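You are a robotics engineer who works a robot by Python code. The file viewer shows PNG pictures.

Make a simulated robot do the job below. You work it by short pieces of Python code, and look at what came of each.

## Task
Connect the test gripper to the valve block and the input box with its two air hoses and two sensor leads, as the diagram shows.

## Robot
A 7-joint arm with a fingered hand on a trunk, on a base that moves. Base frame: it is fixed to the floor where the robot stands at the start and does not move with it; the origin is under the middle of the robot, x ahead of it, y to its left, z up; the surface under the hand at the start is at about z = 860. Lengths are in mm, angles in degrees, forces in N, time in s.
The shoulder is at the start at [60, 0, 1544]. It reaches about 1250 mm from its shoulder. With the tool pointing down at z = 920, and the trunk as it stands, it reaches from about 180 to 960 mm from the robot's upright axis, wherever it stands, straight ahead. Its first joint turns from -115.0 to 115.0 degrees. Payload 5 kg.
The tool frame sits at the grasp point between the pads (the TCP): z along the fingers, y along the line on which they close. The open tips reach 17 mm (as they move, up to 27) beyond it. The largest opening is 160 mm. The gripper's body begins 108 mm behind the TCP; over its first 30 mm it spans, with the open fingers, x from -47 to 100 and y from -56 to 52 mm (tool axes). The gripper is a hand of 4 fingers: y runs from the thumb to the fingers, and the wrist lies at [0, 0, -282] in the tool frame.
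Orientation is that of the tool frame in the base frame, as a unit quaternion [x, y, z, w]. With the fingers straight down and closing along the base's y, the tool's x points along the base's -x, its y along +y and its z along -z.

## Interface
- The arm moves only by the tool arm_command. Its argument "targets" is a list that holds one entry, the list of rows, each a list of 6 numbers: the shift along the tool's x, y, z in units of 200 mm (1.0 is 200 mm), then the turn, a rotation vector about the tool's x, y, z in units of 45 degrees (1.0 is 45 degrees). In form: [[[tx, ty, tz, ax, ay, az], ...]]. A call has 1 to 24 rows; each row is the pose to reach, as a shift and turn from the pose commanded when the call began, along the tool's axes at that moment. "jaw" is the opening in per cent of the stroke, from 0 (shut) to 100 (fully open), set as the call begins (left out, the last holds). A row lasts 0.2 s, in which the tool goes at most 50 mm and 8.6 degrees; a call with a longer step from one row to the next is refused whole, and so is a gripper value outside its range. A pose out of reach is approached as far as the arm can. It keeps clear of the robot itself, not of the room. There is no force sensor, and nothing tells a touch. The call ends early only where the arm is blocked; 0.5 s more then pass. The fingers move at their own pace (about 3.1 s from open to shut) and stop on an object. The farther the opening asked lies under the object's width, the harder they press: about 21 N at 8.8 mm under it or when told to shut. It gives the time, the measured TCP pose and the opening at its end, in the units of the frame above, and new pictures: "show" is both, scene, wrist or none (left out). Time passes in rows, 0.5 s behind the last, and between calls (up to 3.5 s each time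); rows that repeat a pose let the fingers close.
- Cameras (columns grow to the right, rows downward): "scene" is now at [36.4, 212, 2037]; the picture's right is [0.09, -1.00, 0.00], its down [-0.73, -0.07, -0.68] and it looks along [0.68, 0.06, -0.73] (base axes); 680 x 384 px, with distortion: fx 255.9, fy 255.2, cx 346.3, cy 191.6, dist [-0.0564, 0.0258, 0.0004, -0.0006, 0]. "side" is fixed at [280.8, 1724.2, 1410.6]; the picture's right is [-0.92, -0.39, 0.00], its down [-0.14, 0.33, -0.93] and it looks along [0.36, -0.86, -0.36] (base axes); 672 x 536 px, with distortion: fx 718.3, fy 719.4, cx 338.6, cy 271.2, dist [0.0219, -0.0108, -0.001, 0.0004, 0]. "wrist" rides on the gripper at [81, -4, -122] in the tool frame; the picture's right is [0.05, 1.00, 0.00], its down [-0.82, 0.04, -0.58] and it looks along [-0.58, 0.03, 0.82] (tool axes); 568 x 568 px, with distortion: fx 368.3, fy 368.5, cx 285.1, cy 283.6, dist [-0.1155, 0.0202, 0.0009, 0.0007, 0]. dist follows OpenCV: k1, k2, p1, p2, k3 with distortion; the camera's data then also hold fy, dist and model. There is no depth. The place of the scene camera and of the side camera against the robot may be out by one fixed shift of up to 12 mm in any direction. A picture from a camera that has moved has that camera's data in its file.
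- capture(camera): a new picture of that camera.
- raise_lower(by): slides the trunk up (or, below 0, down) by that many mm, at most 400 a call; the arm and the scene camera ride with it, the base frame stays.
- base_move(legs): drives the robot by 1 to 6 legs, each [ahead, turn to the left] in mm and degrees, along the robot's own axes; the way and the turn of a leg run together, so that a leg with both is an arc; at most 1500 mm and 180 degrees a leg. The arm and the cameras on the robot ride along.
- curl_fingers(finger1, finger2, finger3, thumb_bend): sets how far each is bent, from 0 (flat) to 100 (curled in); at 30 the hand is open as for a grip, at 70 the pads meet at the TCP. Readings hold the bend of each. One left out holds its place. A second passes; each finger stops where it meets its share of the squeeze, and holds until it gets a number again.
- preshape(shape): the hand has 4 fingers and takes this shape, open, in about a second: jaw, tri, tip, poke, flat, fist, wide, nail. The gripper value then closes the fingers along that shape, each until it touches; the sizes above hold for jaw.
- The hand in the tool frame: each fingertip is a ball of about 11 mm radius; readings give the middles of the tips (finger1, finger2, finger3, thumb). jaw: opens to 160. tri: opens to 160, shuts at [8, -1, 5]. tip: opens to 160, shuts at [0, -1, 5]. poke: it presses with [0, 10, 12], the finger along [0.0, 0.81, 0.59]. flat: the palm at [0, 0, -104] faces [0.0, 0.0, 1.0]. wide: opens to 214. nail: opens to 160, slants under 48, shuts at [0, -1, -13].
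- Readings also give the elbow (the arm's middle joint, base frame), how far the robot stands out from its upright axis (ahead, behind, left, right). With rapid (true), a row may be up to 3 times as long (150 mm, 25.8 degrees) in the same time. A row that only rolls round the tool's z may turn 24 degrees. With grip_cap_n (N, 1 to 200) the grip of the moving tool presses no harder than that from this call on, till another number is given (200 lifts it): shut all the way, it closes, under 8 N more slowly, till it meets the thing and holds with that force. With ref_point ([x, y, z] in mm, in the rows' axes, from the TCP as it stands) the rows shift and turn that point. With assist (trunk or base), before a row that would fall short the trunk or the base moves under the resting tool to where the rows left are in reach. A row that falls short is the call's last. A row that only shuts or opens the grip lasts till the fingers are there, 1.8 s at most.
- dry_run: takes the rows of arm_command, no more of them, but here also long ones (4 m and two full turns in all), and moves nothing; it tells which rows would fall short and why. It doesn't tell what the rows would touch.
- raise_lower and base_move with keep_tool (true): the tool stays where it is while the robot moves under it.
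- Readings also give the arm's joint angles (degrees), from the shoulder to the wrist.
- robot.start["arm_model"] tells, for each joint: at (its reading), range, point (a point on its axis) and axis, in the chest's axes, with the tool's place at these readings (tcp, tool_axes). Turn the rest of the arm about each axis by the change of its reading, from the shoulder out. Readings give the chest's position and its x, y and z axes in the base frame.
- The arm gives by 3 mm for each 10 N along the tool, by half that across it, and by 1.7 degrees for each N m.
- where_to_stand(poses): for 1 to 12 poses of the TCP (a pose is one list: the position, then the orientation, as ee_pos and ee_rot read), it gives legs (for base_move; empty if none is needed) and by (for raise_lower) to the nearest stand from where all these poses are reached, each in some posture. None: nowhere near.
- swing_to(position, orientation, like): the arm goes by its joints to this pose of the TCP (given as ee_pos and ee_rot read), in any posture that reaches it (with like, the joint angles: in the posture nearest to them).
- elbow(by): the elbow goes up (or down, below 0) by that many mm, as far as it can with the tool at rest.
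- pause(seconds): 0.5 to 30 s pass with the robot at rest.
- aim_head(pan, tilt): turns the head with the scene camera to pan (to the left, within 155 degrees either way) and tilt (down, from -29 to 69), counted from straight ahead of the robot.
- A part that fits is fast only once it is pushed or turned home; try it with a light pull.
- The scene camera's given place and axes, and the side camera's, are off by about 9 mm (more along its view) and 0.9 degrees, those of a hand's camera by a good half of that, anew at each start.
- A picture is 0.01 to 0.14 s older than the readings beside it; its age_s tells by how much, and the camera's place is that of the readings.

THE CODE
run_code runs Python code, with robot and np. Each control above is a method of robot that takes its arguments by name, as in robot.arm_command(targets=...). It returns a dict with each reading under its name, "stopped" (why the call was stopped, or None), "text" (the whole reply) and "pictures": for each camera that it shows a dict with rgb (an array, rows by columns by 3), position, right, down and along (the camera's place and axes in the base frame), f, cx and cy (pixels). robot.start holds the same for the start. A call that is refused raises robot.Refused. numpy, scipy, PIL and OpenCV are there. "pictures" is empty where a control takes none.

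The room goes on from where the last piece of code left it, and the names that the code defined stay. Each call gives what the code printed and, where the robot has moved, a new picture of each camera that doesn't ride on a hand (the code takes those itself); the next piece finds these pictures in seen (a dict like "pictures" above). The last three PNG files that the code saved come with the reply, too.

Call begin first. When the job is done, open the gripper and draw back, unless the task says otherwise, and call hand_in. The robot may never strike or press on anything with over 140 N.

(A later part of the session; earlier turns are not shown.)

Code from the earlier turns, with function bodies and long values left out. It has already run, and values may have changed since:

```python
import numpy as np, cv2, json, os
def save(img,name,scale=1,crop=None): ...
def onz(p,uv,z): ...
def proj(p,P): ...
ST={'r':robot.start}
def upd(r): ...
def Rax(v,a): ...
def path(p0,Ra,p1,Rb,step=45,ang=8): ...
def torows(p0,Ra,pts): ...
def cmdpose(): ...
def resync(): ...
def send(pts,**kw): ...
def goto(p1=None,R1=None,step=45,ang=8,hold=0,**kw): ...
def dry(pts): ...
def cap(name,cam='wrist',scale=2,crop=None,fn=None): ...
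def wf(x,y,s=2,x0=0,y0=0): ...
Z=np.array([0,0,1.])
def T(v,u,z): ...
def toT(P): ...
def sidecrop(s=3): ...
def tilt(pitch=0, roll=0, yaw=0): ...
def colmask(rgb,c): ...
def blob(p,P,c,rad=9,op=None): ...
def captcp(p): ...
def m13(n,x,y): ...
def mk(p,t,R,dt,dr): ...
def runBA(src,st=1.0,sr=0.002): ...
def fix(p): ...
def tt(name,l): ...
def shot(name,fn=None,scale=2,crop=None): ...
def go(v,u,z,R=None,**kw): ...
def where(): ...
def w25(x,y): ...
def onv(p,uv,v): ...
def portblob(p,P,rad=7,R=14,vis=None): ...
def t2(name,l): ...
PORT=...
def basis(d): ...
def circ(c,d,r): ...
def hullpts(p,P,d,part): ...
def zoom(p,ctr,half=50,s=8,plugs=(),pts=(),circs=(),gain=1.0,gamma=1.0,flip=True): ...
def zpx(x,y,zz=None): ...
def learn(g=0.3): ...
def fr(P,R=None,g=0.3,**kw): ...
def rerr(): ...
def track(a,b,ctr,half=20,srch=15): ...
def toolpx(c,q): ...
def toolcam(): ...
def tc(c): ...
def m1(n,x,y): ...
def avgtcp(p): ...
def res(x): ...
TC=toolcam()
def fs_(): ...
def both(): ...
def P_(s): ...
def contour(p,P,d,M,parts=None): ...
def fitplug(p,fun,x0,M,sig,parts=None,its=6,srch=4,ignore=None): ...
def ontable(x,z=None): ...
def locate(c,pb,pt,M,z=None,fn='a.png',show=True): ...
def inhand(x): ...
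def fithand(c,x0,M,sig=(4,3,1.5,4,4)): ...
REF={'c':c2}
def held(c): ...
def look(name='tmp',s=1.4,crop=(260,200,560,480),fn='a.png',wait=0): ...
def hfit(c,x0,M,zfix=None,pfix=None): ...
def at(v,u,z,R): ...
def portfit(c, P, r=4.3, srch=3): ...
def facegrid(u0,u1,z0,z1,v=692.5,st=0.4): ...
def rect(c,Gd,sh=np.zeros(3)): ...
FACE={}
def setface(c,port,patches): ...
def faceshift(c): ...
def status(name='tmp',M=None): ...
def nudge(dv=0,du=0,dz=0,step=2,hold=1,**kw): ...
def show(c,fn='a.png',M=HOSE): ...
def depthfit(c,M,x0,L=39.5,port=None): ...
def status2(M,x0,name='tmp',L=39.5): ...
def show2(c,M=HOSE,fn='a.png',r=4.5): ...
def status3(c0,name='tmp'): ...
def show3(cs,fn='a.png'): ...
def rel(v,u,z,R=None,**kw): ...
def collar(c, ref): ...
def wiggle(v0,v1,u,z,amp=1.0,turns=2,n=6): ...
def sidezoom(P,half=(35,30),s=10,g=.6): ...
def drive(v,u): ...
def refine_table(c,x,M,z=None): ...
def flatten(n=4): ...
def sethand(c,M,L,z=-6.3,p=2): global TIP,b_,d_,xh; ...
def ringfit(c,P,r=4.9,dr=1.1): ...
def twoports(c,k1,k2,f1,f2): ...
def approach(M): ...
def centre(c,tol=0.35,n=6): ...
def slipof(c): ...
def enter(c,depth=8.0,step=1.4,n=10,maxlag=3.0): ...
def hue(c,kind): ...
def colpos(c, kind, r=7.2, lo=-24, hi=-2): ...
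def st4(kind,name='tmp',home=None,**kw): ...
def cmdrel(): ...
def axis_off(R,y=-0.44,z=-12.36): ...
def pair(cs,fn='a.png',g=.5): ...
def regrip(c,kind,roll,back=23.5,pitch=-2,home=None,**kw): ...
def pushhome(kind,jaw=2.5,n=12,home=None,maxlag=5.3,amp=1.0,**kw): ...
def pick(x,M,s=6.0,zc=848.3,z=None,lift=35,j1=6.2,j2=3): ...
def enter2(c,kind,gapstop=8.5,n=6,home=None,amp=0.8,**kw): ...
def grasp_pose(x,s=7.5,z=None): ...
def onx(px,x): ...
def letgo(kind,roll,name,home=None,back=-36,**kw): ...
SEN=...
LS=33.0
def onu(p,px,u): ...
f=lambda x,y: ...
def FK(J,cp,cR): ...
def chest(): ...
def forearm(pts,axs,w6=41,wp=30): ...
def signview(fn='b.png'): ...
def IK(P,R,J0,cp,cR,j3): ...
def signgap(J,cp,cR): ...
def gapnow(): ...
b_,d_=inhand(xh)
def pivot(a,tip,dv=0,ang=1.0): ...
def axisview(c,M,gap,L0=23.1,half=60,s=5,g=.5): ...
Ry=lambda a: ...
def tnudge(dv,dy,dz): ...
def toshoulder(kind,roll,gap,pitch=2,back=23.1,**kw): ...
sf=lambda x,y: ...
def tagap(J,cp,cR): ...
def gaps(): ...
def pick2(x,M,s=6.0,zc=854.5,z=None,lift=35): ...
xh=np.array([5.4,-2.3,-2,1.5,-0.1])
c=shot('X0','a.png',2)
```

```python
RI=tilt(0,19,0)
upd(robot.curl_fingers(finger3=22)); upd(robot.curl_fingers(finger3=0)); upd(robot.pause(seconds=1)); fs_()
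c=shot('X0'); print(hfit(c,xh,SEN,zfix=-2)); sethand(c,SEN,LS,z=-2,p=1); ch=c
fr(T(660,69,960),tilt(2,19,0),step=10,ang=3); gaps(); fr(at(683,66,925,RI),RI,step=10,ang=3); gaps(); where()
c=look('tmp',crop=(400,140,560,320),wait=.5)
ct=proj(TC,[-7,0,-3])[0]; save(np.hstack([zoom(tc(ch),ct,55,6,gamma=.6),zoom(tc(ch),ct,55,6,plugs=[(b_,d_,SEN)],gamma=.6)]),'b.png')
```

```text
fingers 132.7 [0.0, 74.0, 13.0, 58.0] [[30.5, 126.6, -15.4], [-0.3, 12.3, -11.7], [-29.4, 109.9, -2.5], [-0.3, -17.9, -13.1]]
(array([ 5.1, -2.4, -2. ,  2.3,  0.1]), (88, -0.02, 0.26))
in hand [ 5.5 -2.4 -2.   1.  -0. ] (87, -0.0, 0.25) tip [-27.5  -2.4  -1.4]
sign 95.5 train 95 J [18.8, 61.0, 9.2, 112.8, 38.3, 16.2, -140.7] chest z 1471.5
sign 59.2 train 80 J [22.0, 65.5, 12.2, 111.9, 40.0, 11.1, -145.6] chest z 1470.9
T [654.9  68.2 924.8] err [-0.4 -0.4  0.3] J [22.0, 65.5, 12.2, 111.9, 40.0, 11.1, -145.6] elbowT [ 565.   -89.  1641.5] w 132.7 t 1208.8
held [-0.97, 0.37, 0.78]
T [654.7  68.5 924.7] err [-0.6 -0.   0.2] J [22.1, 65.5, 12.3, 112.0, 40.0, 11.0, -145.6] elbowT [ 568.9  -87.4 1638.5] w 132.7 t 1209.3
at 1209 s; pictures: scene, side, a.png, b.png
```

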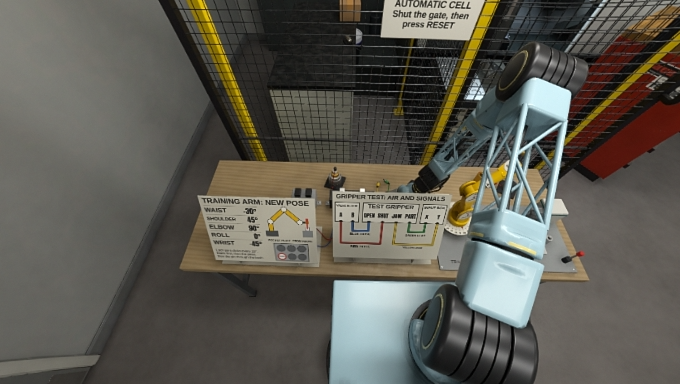

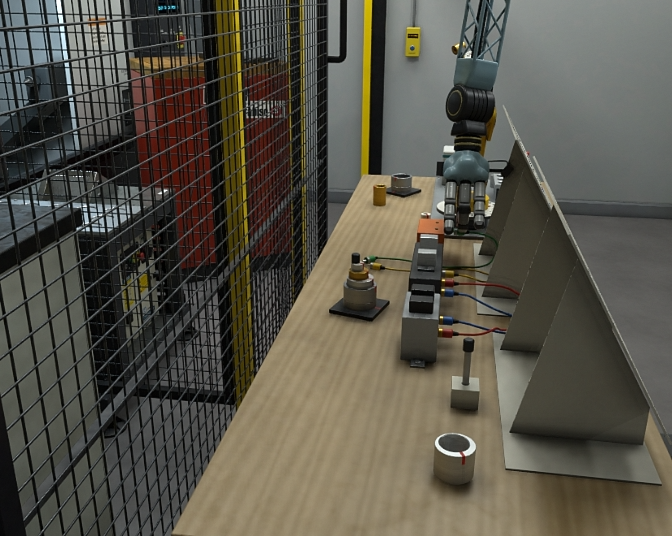

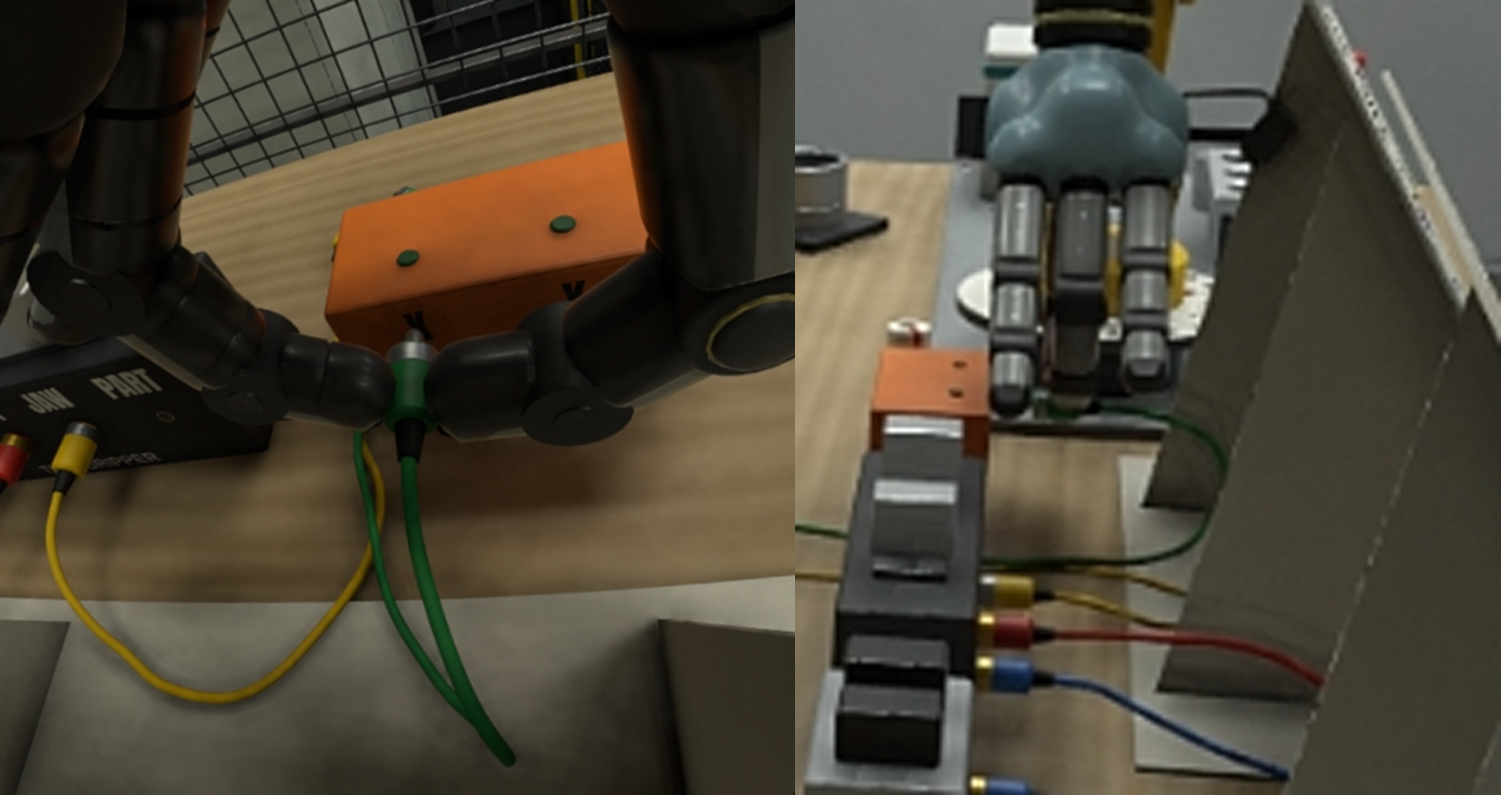

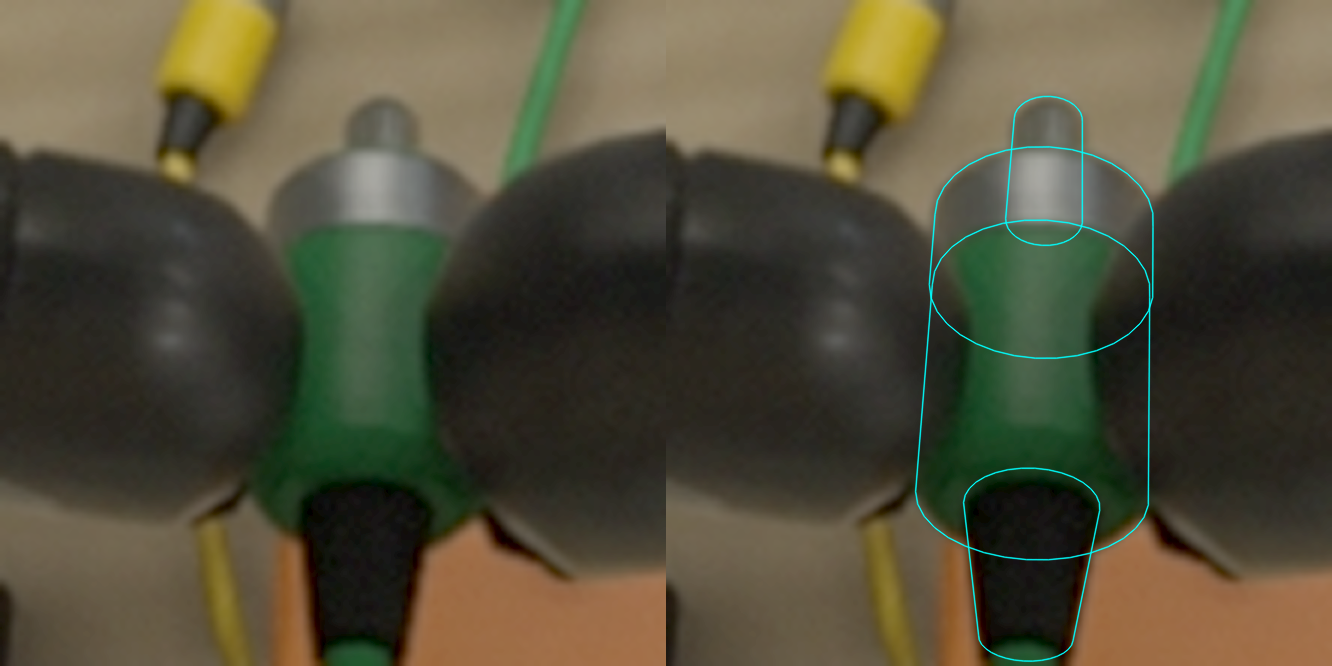

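```python
fr(T(660,69,965),tilt(2,19,0),step=10,ang=3)
for i in range(2):
    upd(robot.curl_fingers(finger3=0)); upd(robot.pause(seconds=1)); fs_()
    if ST['r']['bend'][2]<=3: break
for i in range(4):
    if ST['r']['bend'][2]<=1 and ST['r']['bend'][0]<=9: break
    goto(cmdpose()[0]+Z*.3*(-1)**i,jaw=0,hold=3+i%2); upd(robot.curl_fingers(finger1=0,finger3=0)); upd(robot.pause(seconds=1)); fs_()
c=shot('tmp'); print(track(ch['rgb'],c['rgb'],proj(TC,[-2,-1,-3])[0],16,8))
```

```text
fingers 132.7 [0.0, 74.0, 7.0, 58.0] [[30.5, 126.6, -15.4], [-0.3, 12.3, -11.7], [-29.1, 117.1, -7.2], [-0.3, -17.9, -13.1]]
fingers 132.7 [0.0, 74.0, 5.0, 58.0] [[30.5, 126.6, -15.4], [-0.3, 12.3, -11.7], [-29.7, 118.9, -10.9], [-0.3, -17.9, -13.1]]
fingers 130.3 [0.0, 74.0, 1.0, 59.0] [[30.4, 124.2, -15.2], [0.0, 11.6, -9.8], [-30.1, 124.3, -15.7], [-0.4, -17.2, -13.2]]
[0.76, -0.51, 0.98]
at 1218 s; pictures: scene, side
```

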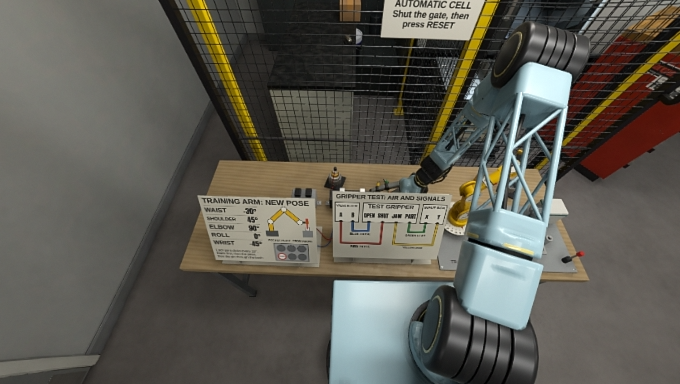

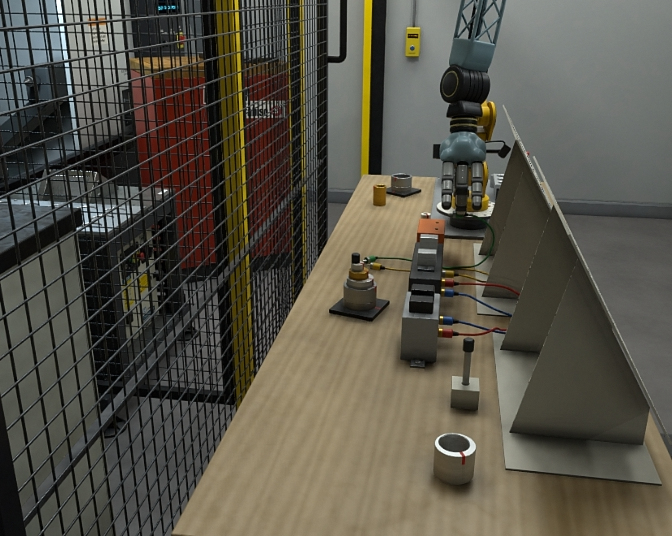

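```python
PORT['X']=T(692.5,65.8,891.5); PORT['Y']=T(692.5,15.8,891.5); PORT['PART']=T(692.5,190,891.5)
fr(at(683,66.5,925,RI),RI,step=10,ang=3); fr(at(683,66.3,892,RI),RI,step=6); gaps(); print(rerr())
c=look('X1',crop=(400,140,560,320),wait=.5); sethand(c,SEN,LS,z=-2,p=1)
p1,p1s=twoports(c,'X','Y',lambda c,P:portfit(c,P,3.3),lambda c,P:portfit(c,P,3.3))
c['port']=p1; show(c,'b.png',M=SEN)
```

```text
sign 37.7 train 74 J [23.1, 69.5, 13.4, 109.5, 36.8, 9.2, -143.8] chest z 1471.7
[0.03, 0.15, 0.01]
held [-0.2, 0.35, 0.77]
T [654.9  68.6 891.3] err [-0.4 -0.3 -0.2] J [23.0, 69.5, 13.3, 109.5, 37.0, 9.2, -144.0] elbowT [ 573.2  -98.6 1606.2] w 130.9 t 1221.9
in hand [ 5.8 -2.3 -2.   1.  -0.7] (68, -0.25, 0.25) tip [-27.2  -1.9  -1.4]
X [692.5  66.7 890.8] 3.33 0.1 Y [692.5  16.8 890.6] 3.23 0.06 dist 49.90 scaled [692.7  66.7 890.6]
at 1222 s; pictures: scene, side, a.png, b.png
```

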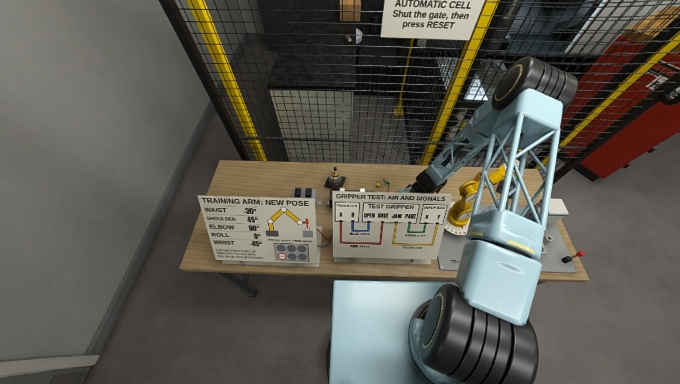

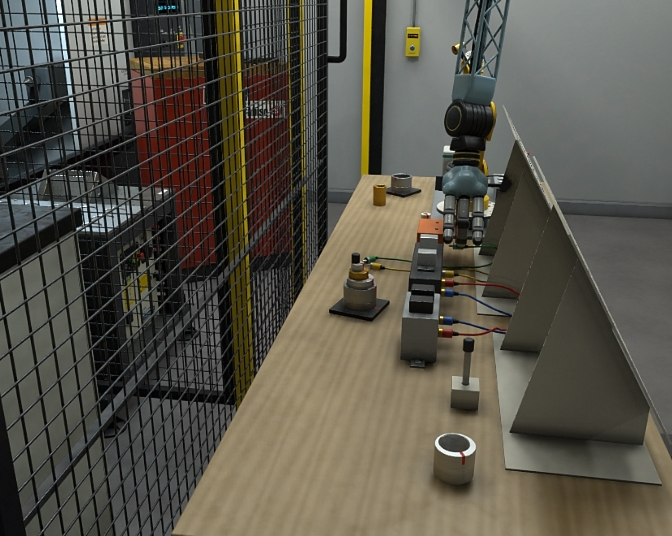

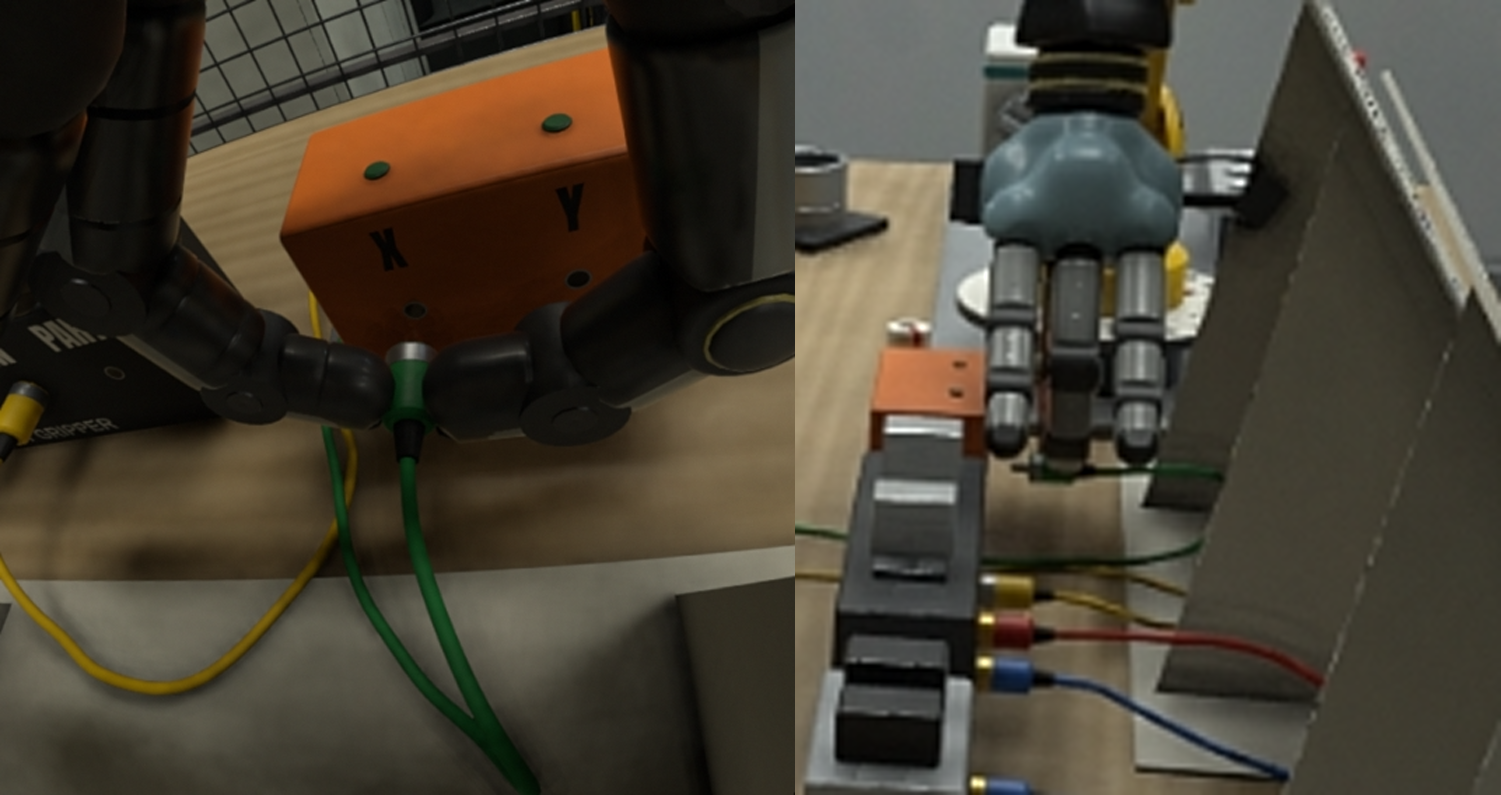

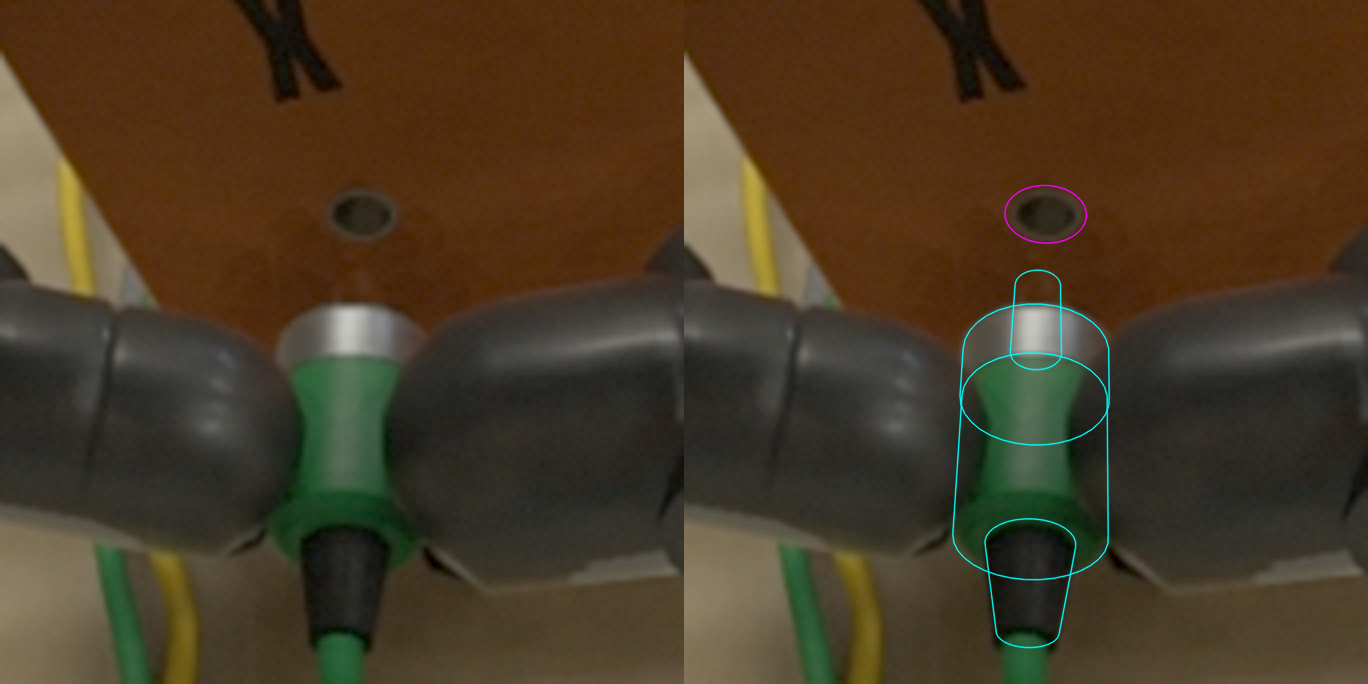

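```python
REF['c']=c
xh=np.array([5.7,-2.25,-2,1,-0.35]); b_,d_=inhand(xh); TIP=b_+LS*d_; print(TIP)
setface(c,p1,[(56,78,903,921),(8,27,903,921)])
c=approach(SEN); c=centre(c,n=4); gaps(); show(c,M=SEN); save(sidezoom(FACE['port']+T(-20,50,30),half=(30,24),s=16),'b.png')
```

```text
[-27.3  -2.   -1.4]
cmd tip [-9.9 -0.1  1.3] | seen tip-port [-10.42, 0.11, 0.73] 0.11 | held [-0.0, 0.02, 1.0] boot [0.08, -0.08, 0.98] [0.03, 0.15, 0.01]
cmd tip [-4.5 -0.2  0.5] | seen tip-port [-5.01, 0.16, 0.32] 0.18 | held [0.02, -0.21, 0.99] boot [0.0, 0.0, 0.96] [0.03, 0.15, 0.01]
cmd tip [-1.  -0.4  0.3] | seen tip-port [-2.03, 1.12, -0.1] 0.22 | held [0.03, -0.12, 0.99] boot [0.04, -0.1, 0.96] [0.03, 0.15, 0.01]
cmd tip [-1.  -1.3  0.4] | seen tip-port [-1.74, 0.01, -0.27] 0.21 | held [0.04, -0.12, 0.99] boot [0.06, -0.09, 0.95] [0.03, 0.15, 0.01]
sign 44.2 train 76 J [22.2, 69.6, 12.7, 108.3, 36.8, 10.3, -143.2] chest z 1471.6
at 1224 s; pictures: scene, side, a.png, b.png
```

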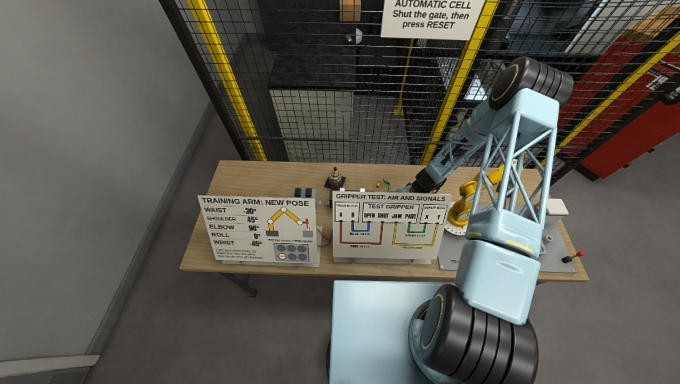

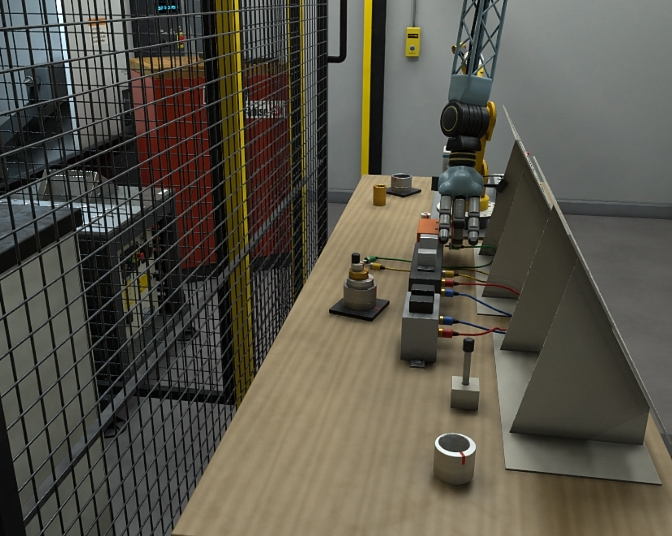

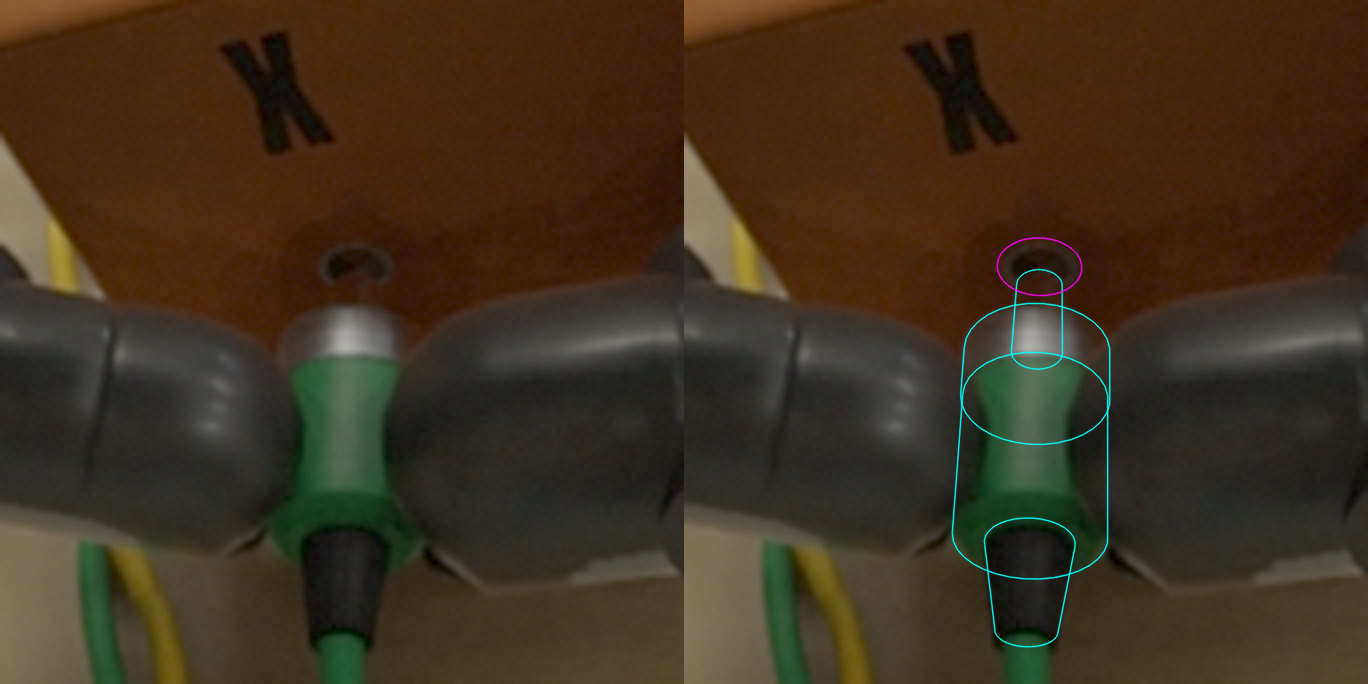

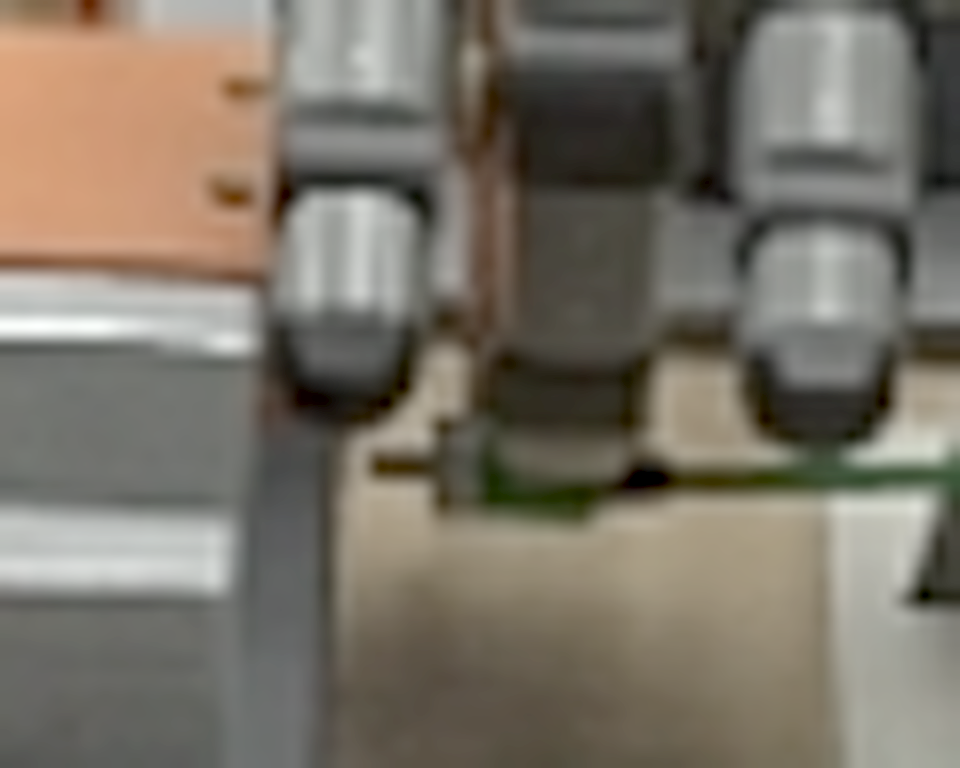

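```python
def feed(kind,n=5,step=1.1):
    o=[]
    for i in range(n):
        nudge(step,0,0); c=st4(kind); s=slipof(c); print('  slip',s,rerr()); o.append(axisview(c,SEN,c['gap']+.5,s=3))
        if abs(s[1])>2 or c['lag']>1.9: break
    save(np.hstack(o),'a.png'); return c
c=feed('green',5); save(sidezoom(FACE['port']+T(-20,50,30),half=(30,24),s=16),'b.png')
```

```text
cmd [-27.2   1.1  -0.3] seen [-28.5   2.3  -0.4] 0.22 lag 1.3 GAP 10.4 tips 11.6 -17.2 spare [0.0, 1.0]
  slip [-0.12, -0.02, 0.98] [0.03, 0.15, 0.01]
cmd [-26.1   1.1  -0.3] seen [-27.3   2.4  -1.2] 0.23 lag 1.2 GAP 9.8 tips 11.6 -17.2 spare [0.0, 1.0]
  slip [-0.07, -0.04, 0.98] [0.05, 0.26, 0.03]
cmd [-25.    1.1  -0.3] seen [-26.4   2.1  -0.7] 0.27 lag 1.4 GAP 8.5 tips 11.6 -17.2 spare [0.0, 1.0]
  slip [0.46, 0.07, 0.97] [0.04, 0.24, 0.14]
cmd [-23.9   1.1  -0.3] seen [-25.6   2.3  -0.9] 0.27 lag 1.7 GAP 7.8 tips 11.6 -17.2 spare [0.0, 1.0]
  slip [0.52, -0.13, 0.97] [0.05, 0.26, 0.03]
cmd [-22.8   1.1  -0.3] seen [-25.    2.3  -0.9] 0.29 lag 2.2 GAP 7.2 tips 11.6 -17.2 spare [0.0, 1.0]
  slip [0.49, -0.15, 0.97] [0.05, 0.26, 0.03]
at 1227 s; pictures: scene, side, a.png, b.png
```

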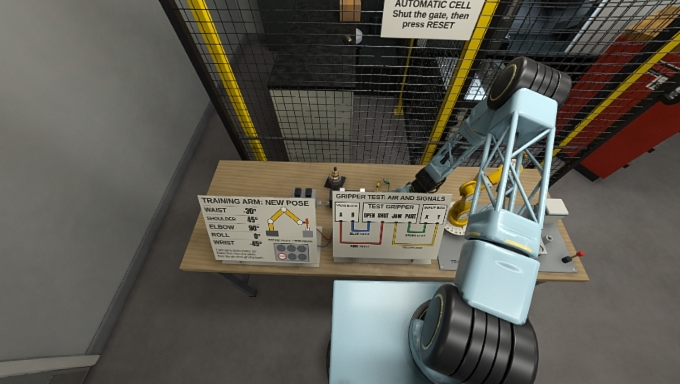

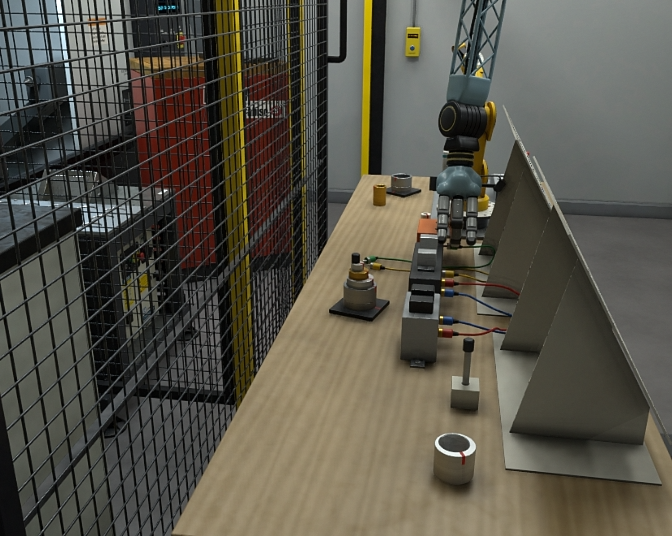

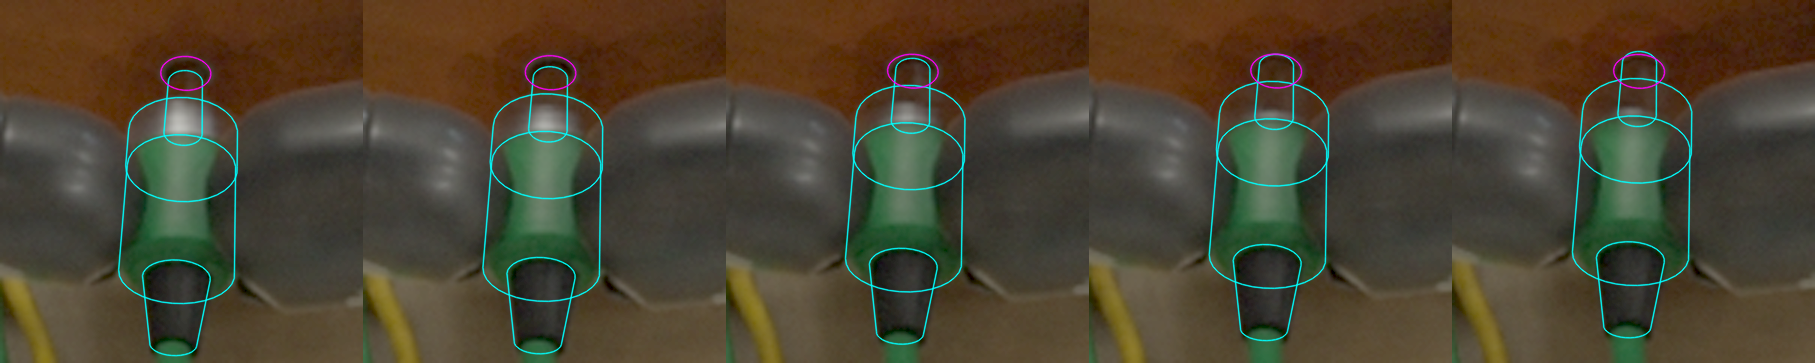

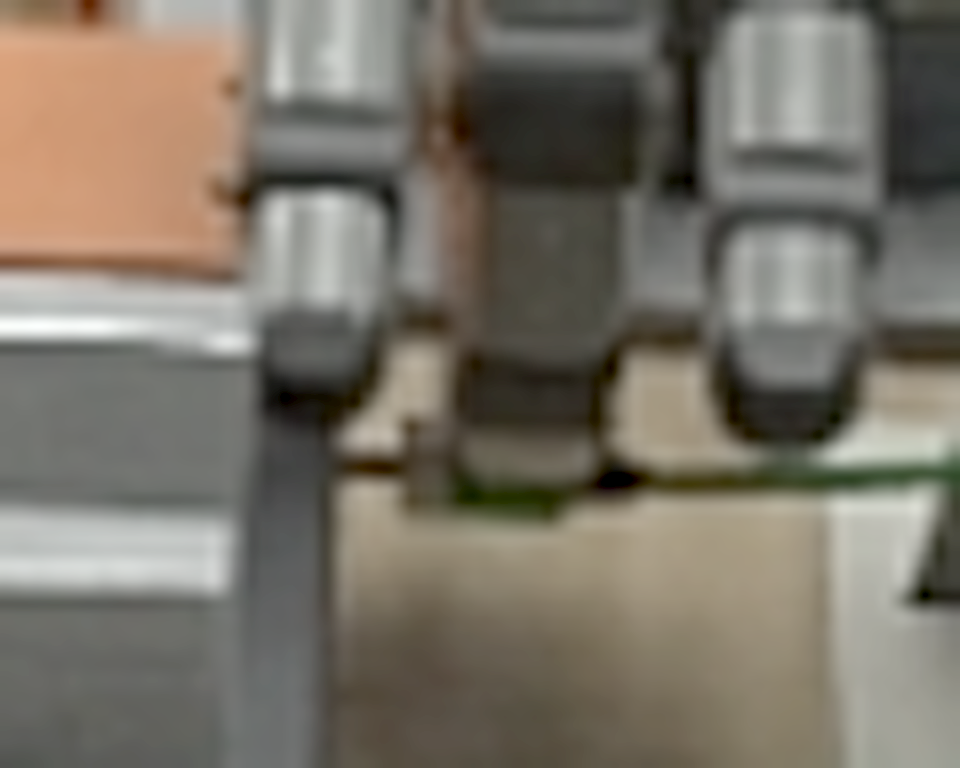

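```python
def push1(kind,n=6,maxlag=5.0,amp=.8,step=1.4,vmax=-17.0):
    global c
    o=[]
    for i in range(n):
        v,u,z=cmdrel(); tgt=min(v+step,c['seen'][0]+maxlag+.3); wiggle(v,tgt,u,z,amp=amp); c=st4(kind); s=slipof(c); print('  slip',s,rerr()); o.append(axisview(c,SEN,c['gap']+.5,s=3))
        if abs(s[1])>4 or c['seen'][0]>vmax or c['gap']<-1.0 or np.abs(rerr()).max()>1.0: break
    save(np.hstack(o[-5:]),'a.png'); return c
c=push1('green',5,maxlag=5.5); save(sidezoom(FACE['port']+T(-20,50,30),half=(30,24),s=16),'b.png')
```

```text
cmd [-21.4   1.1  -0.3] seen [-23.8   2.2  -0.5] 0.34 lag 2.4 GAP 6.0 tips 11.6 -17.2 spare [0.0, 1.0]
  slip [0.3, -0.24, 0.97] [-0.01, -0.21, 0.06]
cmd [-20.    1.1  -0.3] seen [-23.1   2.3  -0.7] 0.37 lag 3.1 GAP 5.5 tips 11.6 -17.2 spare [0.0, 1.0]
  slip [0.32, -0.55, 0.95] [-0.01, -0.21, 0.06]
cmd [-18.6   1.1  -0.3] seen [-22.6   2.4  -0.8] 0.37 lag 4.0 GAP 5.1 tips 11.6 -17.2 spare [0.0, 1.0]
  slip [0.28, -0.64, 0.97] [0.0, -0.09, 0.08]
cmd [-17.2   1.1  -0.3] seen [-22.    2.4  -0.7] 0.38 lag 4.8 GAP 4.7 tips 11.6 -17.2 spare [0.0, 1.0]
  slip [0.23, -0.78, 0.97] [0.0, -0.08, -0.03]
cmd [-16.2   1.1  -0.3] seen [-21.5   2.3  -0.5] 0.41 lag 5.3 GAP 4.3 tips 11.6 -17.2 spare [0.0, 1.0]
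  slip [0.13, -0.85, 0.97] [0.0, -0.08, -0.03]
at 1241 s; pictures: scene, side, a.png, b.png
```

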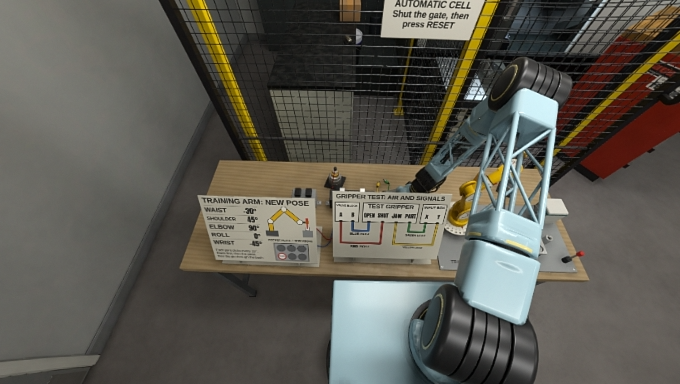

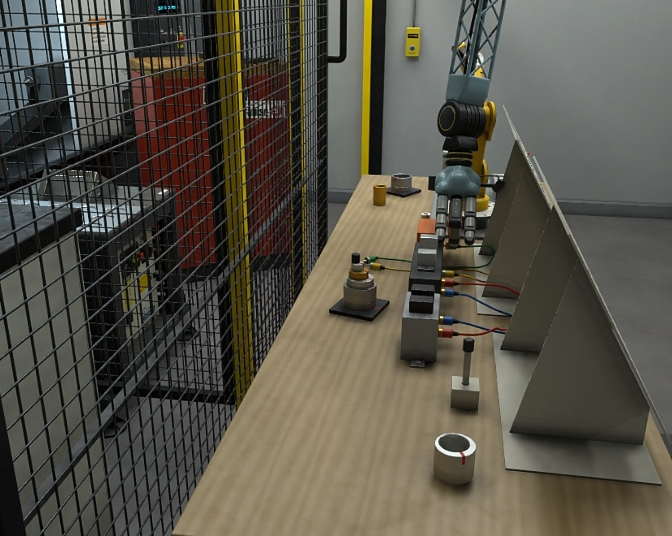

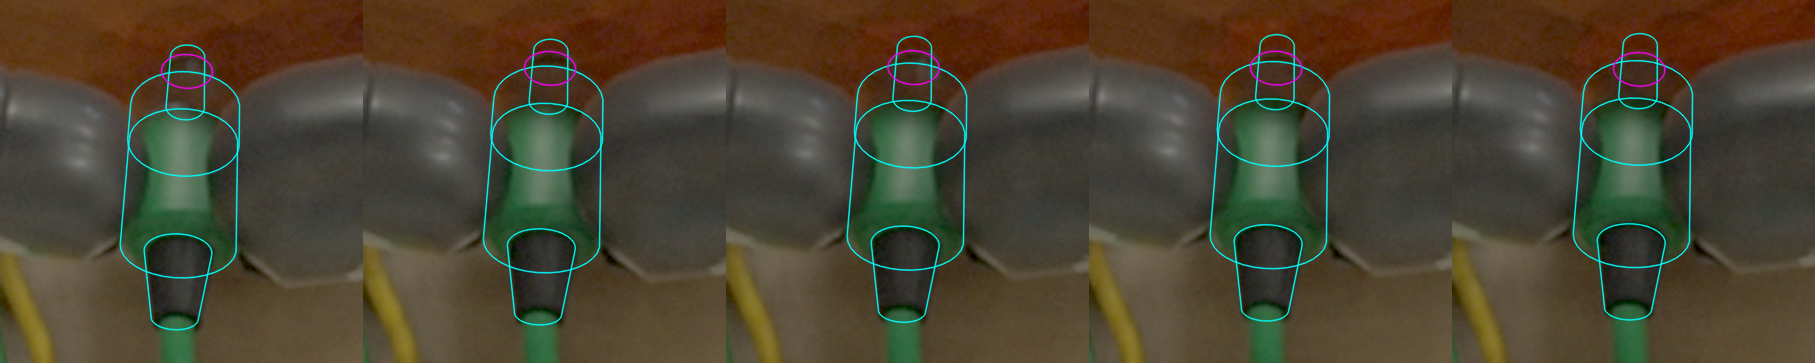

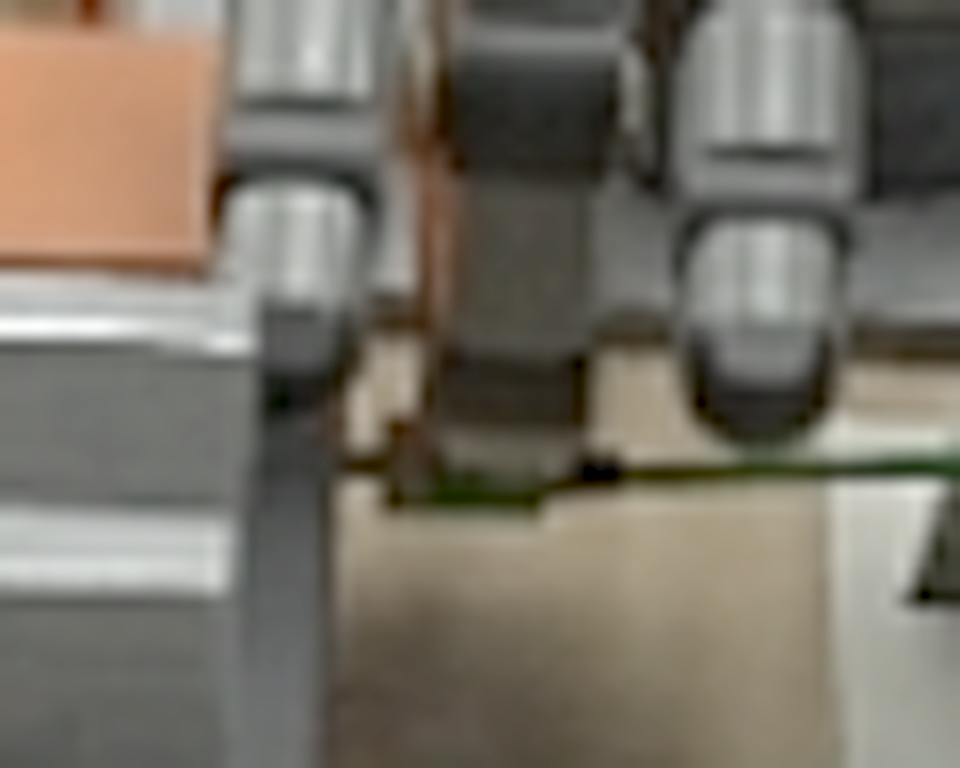

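```python
tnudge(0,0,0.8); REF['c']=c; c=st4('green')
c=push1('green',4,maxlag=6.3,amp=1.0,step=1.2); save(sidezoom(FACE['port']+T(-20,50,30),half=(30,24),s=16),'b.png')
```

```text
cmd [-16.2   1.4  -1. ] seen [-21.4   2.3  -0.5] 0.41 lag 5.3 GAP 4.2 tips 11.6 -17.2 spare [0.0, 1.0]
cmd [-15.    1.4  -1. ] seen [-19.4   2.6  -1.1] 0.43 lag 4.4 GAP 2.6 tips 11.6 -17.2 spare [0.0, 1.0]
  slip [0.02, -0.8, 0.98] [0.0, -0.08, -0.03]
cmd [-13.8   1.4  -1. ] seen [-17.4   2.5  -0.8] 0.49 lag 3.6 GAP 0.5 tips 11.6 -17.2 spare [0.0, 1.0]
  slip [-0.02, -0.97, 0.99] [0.0, -0.08, -0.03]
cmd [-12.6   1.4  -1. ] seen [-16.9   2.4  -1. ] 0.51 lag 4.4 GAP 0.2 tips 11.6 -17.2 spare [0.0, 1.0]
  slip [0.04, -1.1, 0.99] [-0.01, -0.21, 0.06]
at 1251 s; pictures: scene, side, a.png, b.png
```

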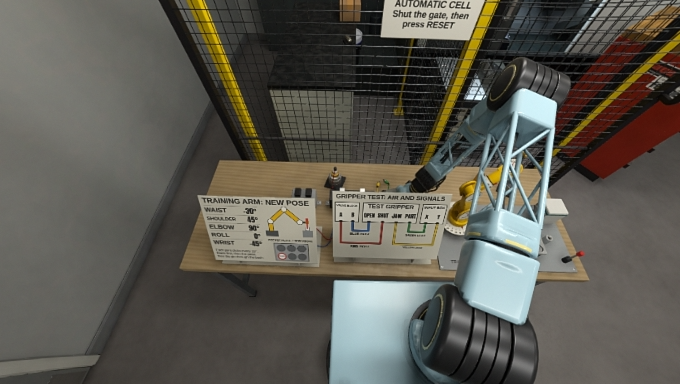

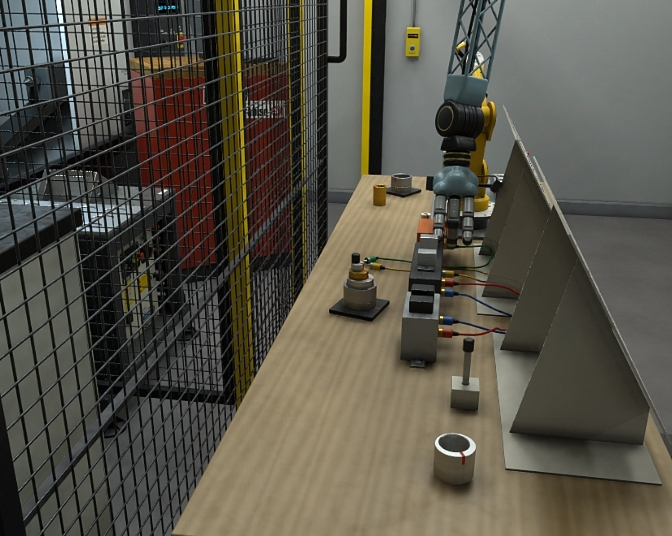

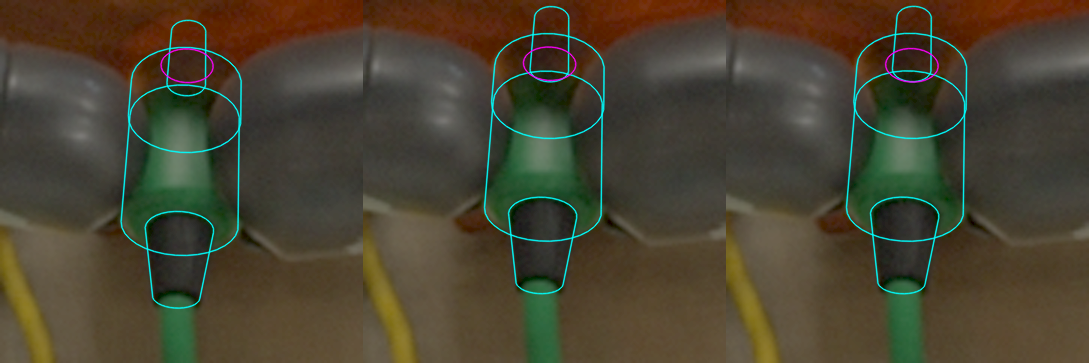

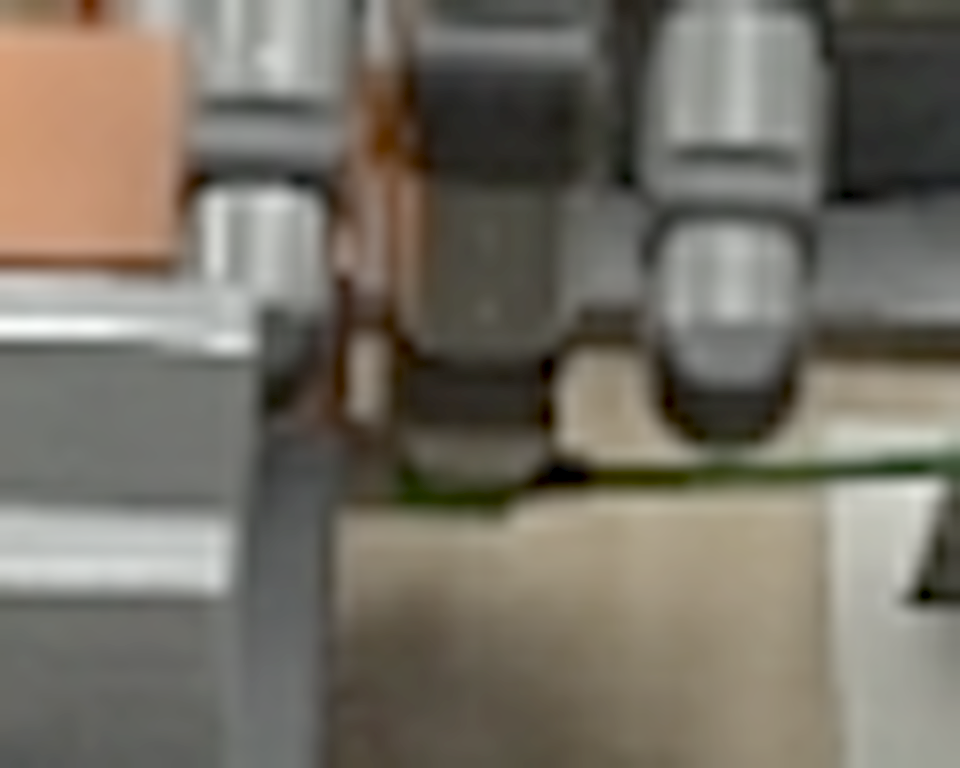

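```python
c=push1('green',2,maxlag=6.3,amp=1.0,step=1.0,vmax=-15); save(sidezoom(FACE['port']+T(-20,50,30),half=(30,24),s=16),'b.png')
```

```text
cmd [-11.6   1.4  -1. ] seen [-16.8   2.5  -1. ] 0.51 lag 5.3 GAP 0.3 tips 11.6 -17.2 spare [0.0, 1.0]
  slip [-0.06, -1.16, 0.98] [0.0, -0.09, 0.08]
cmd [-10.6   1.4  -1. ] seen [-16.8   2.5  -1. ] 0.51 lag 6.2 GAP 0.3 tips 11.6 -17.2 spare [0.0, 1.0]
  slip [-0.14, -1.29, 0.98] [0.0, -0.09, 0.08]
at 1256 s; pictures: scene, side, a.png, b.png
```

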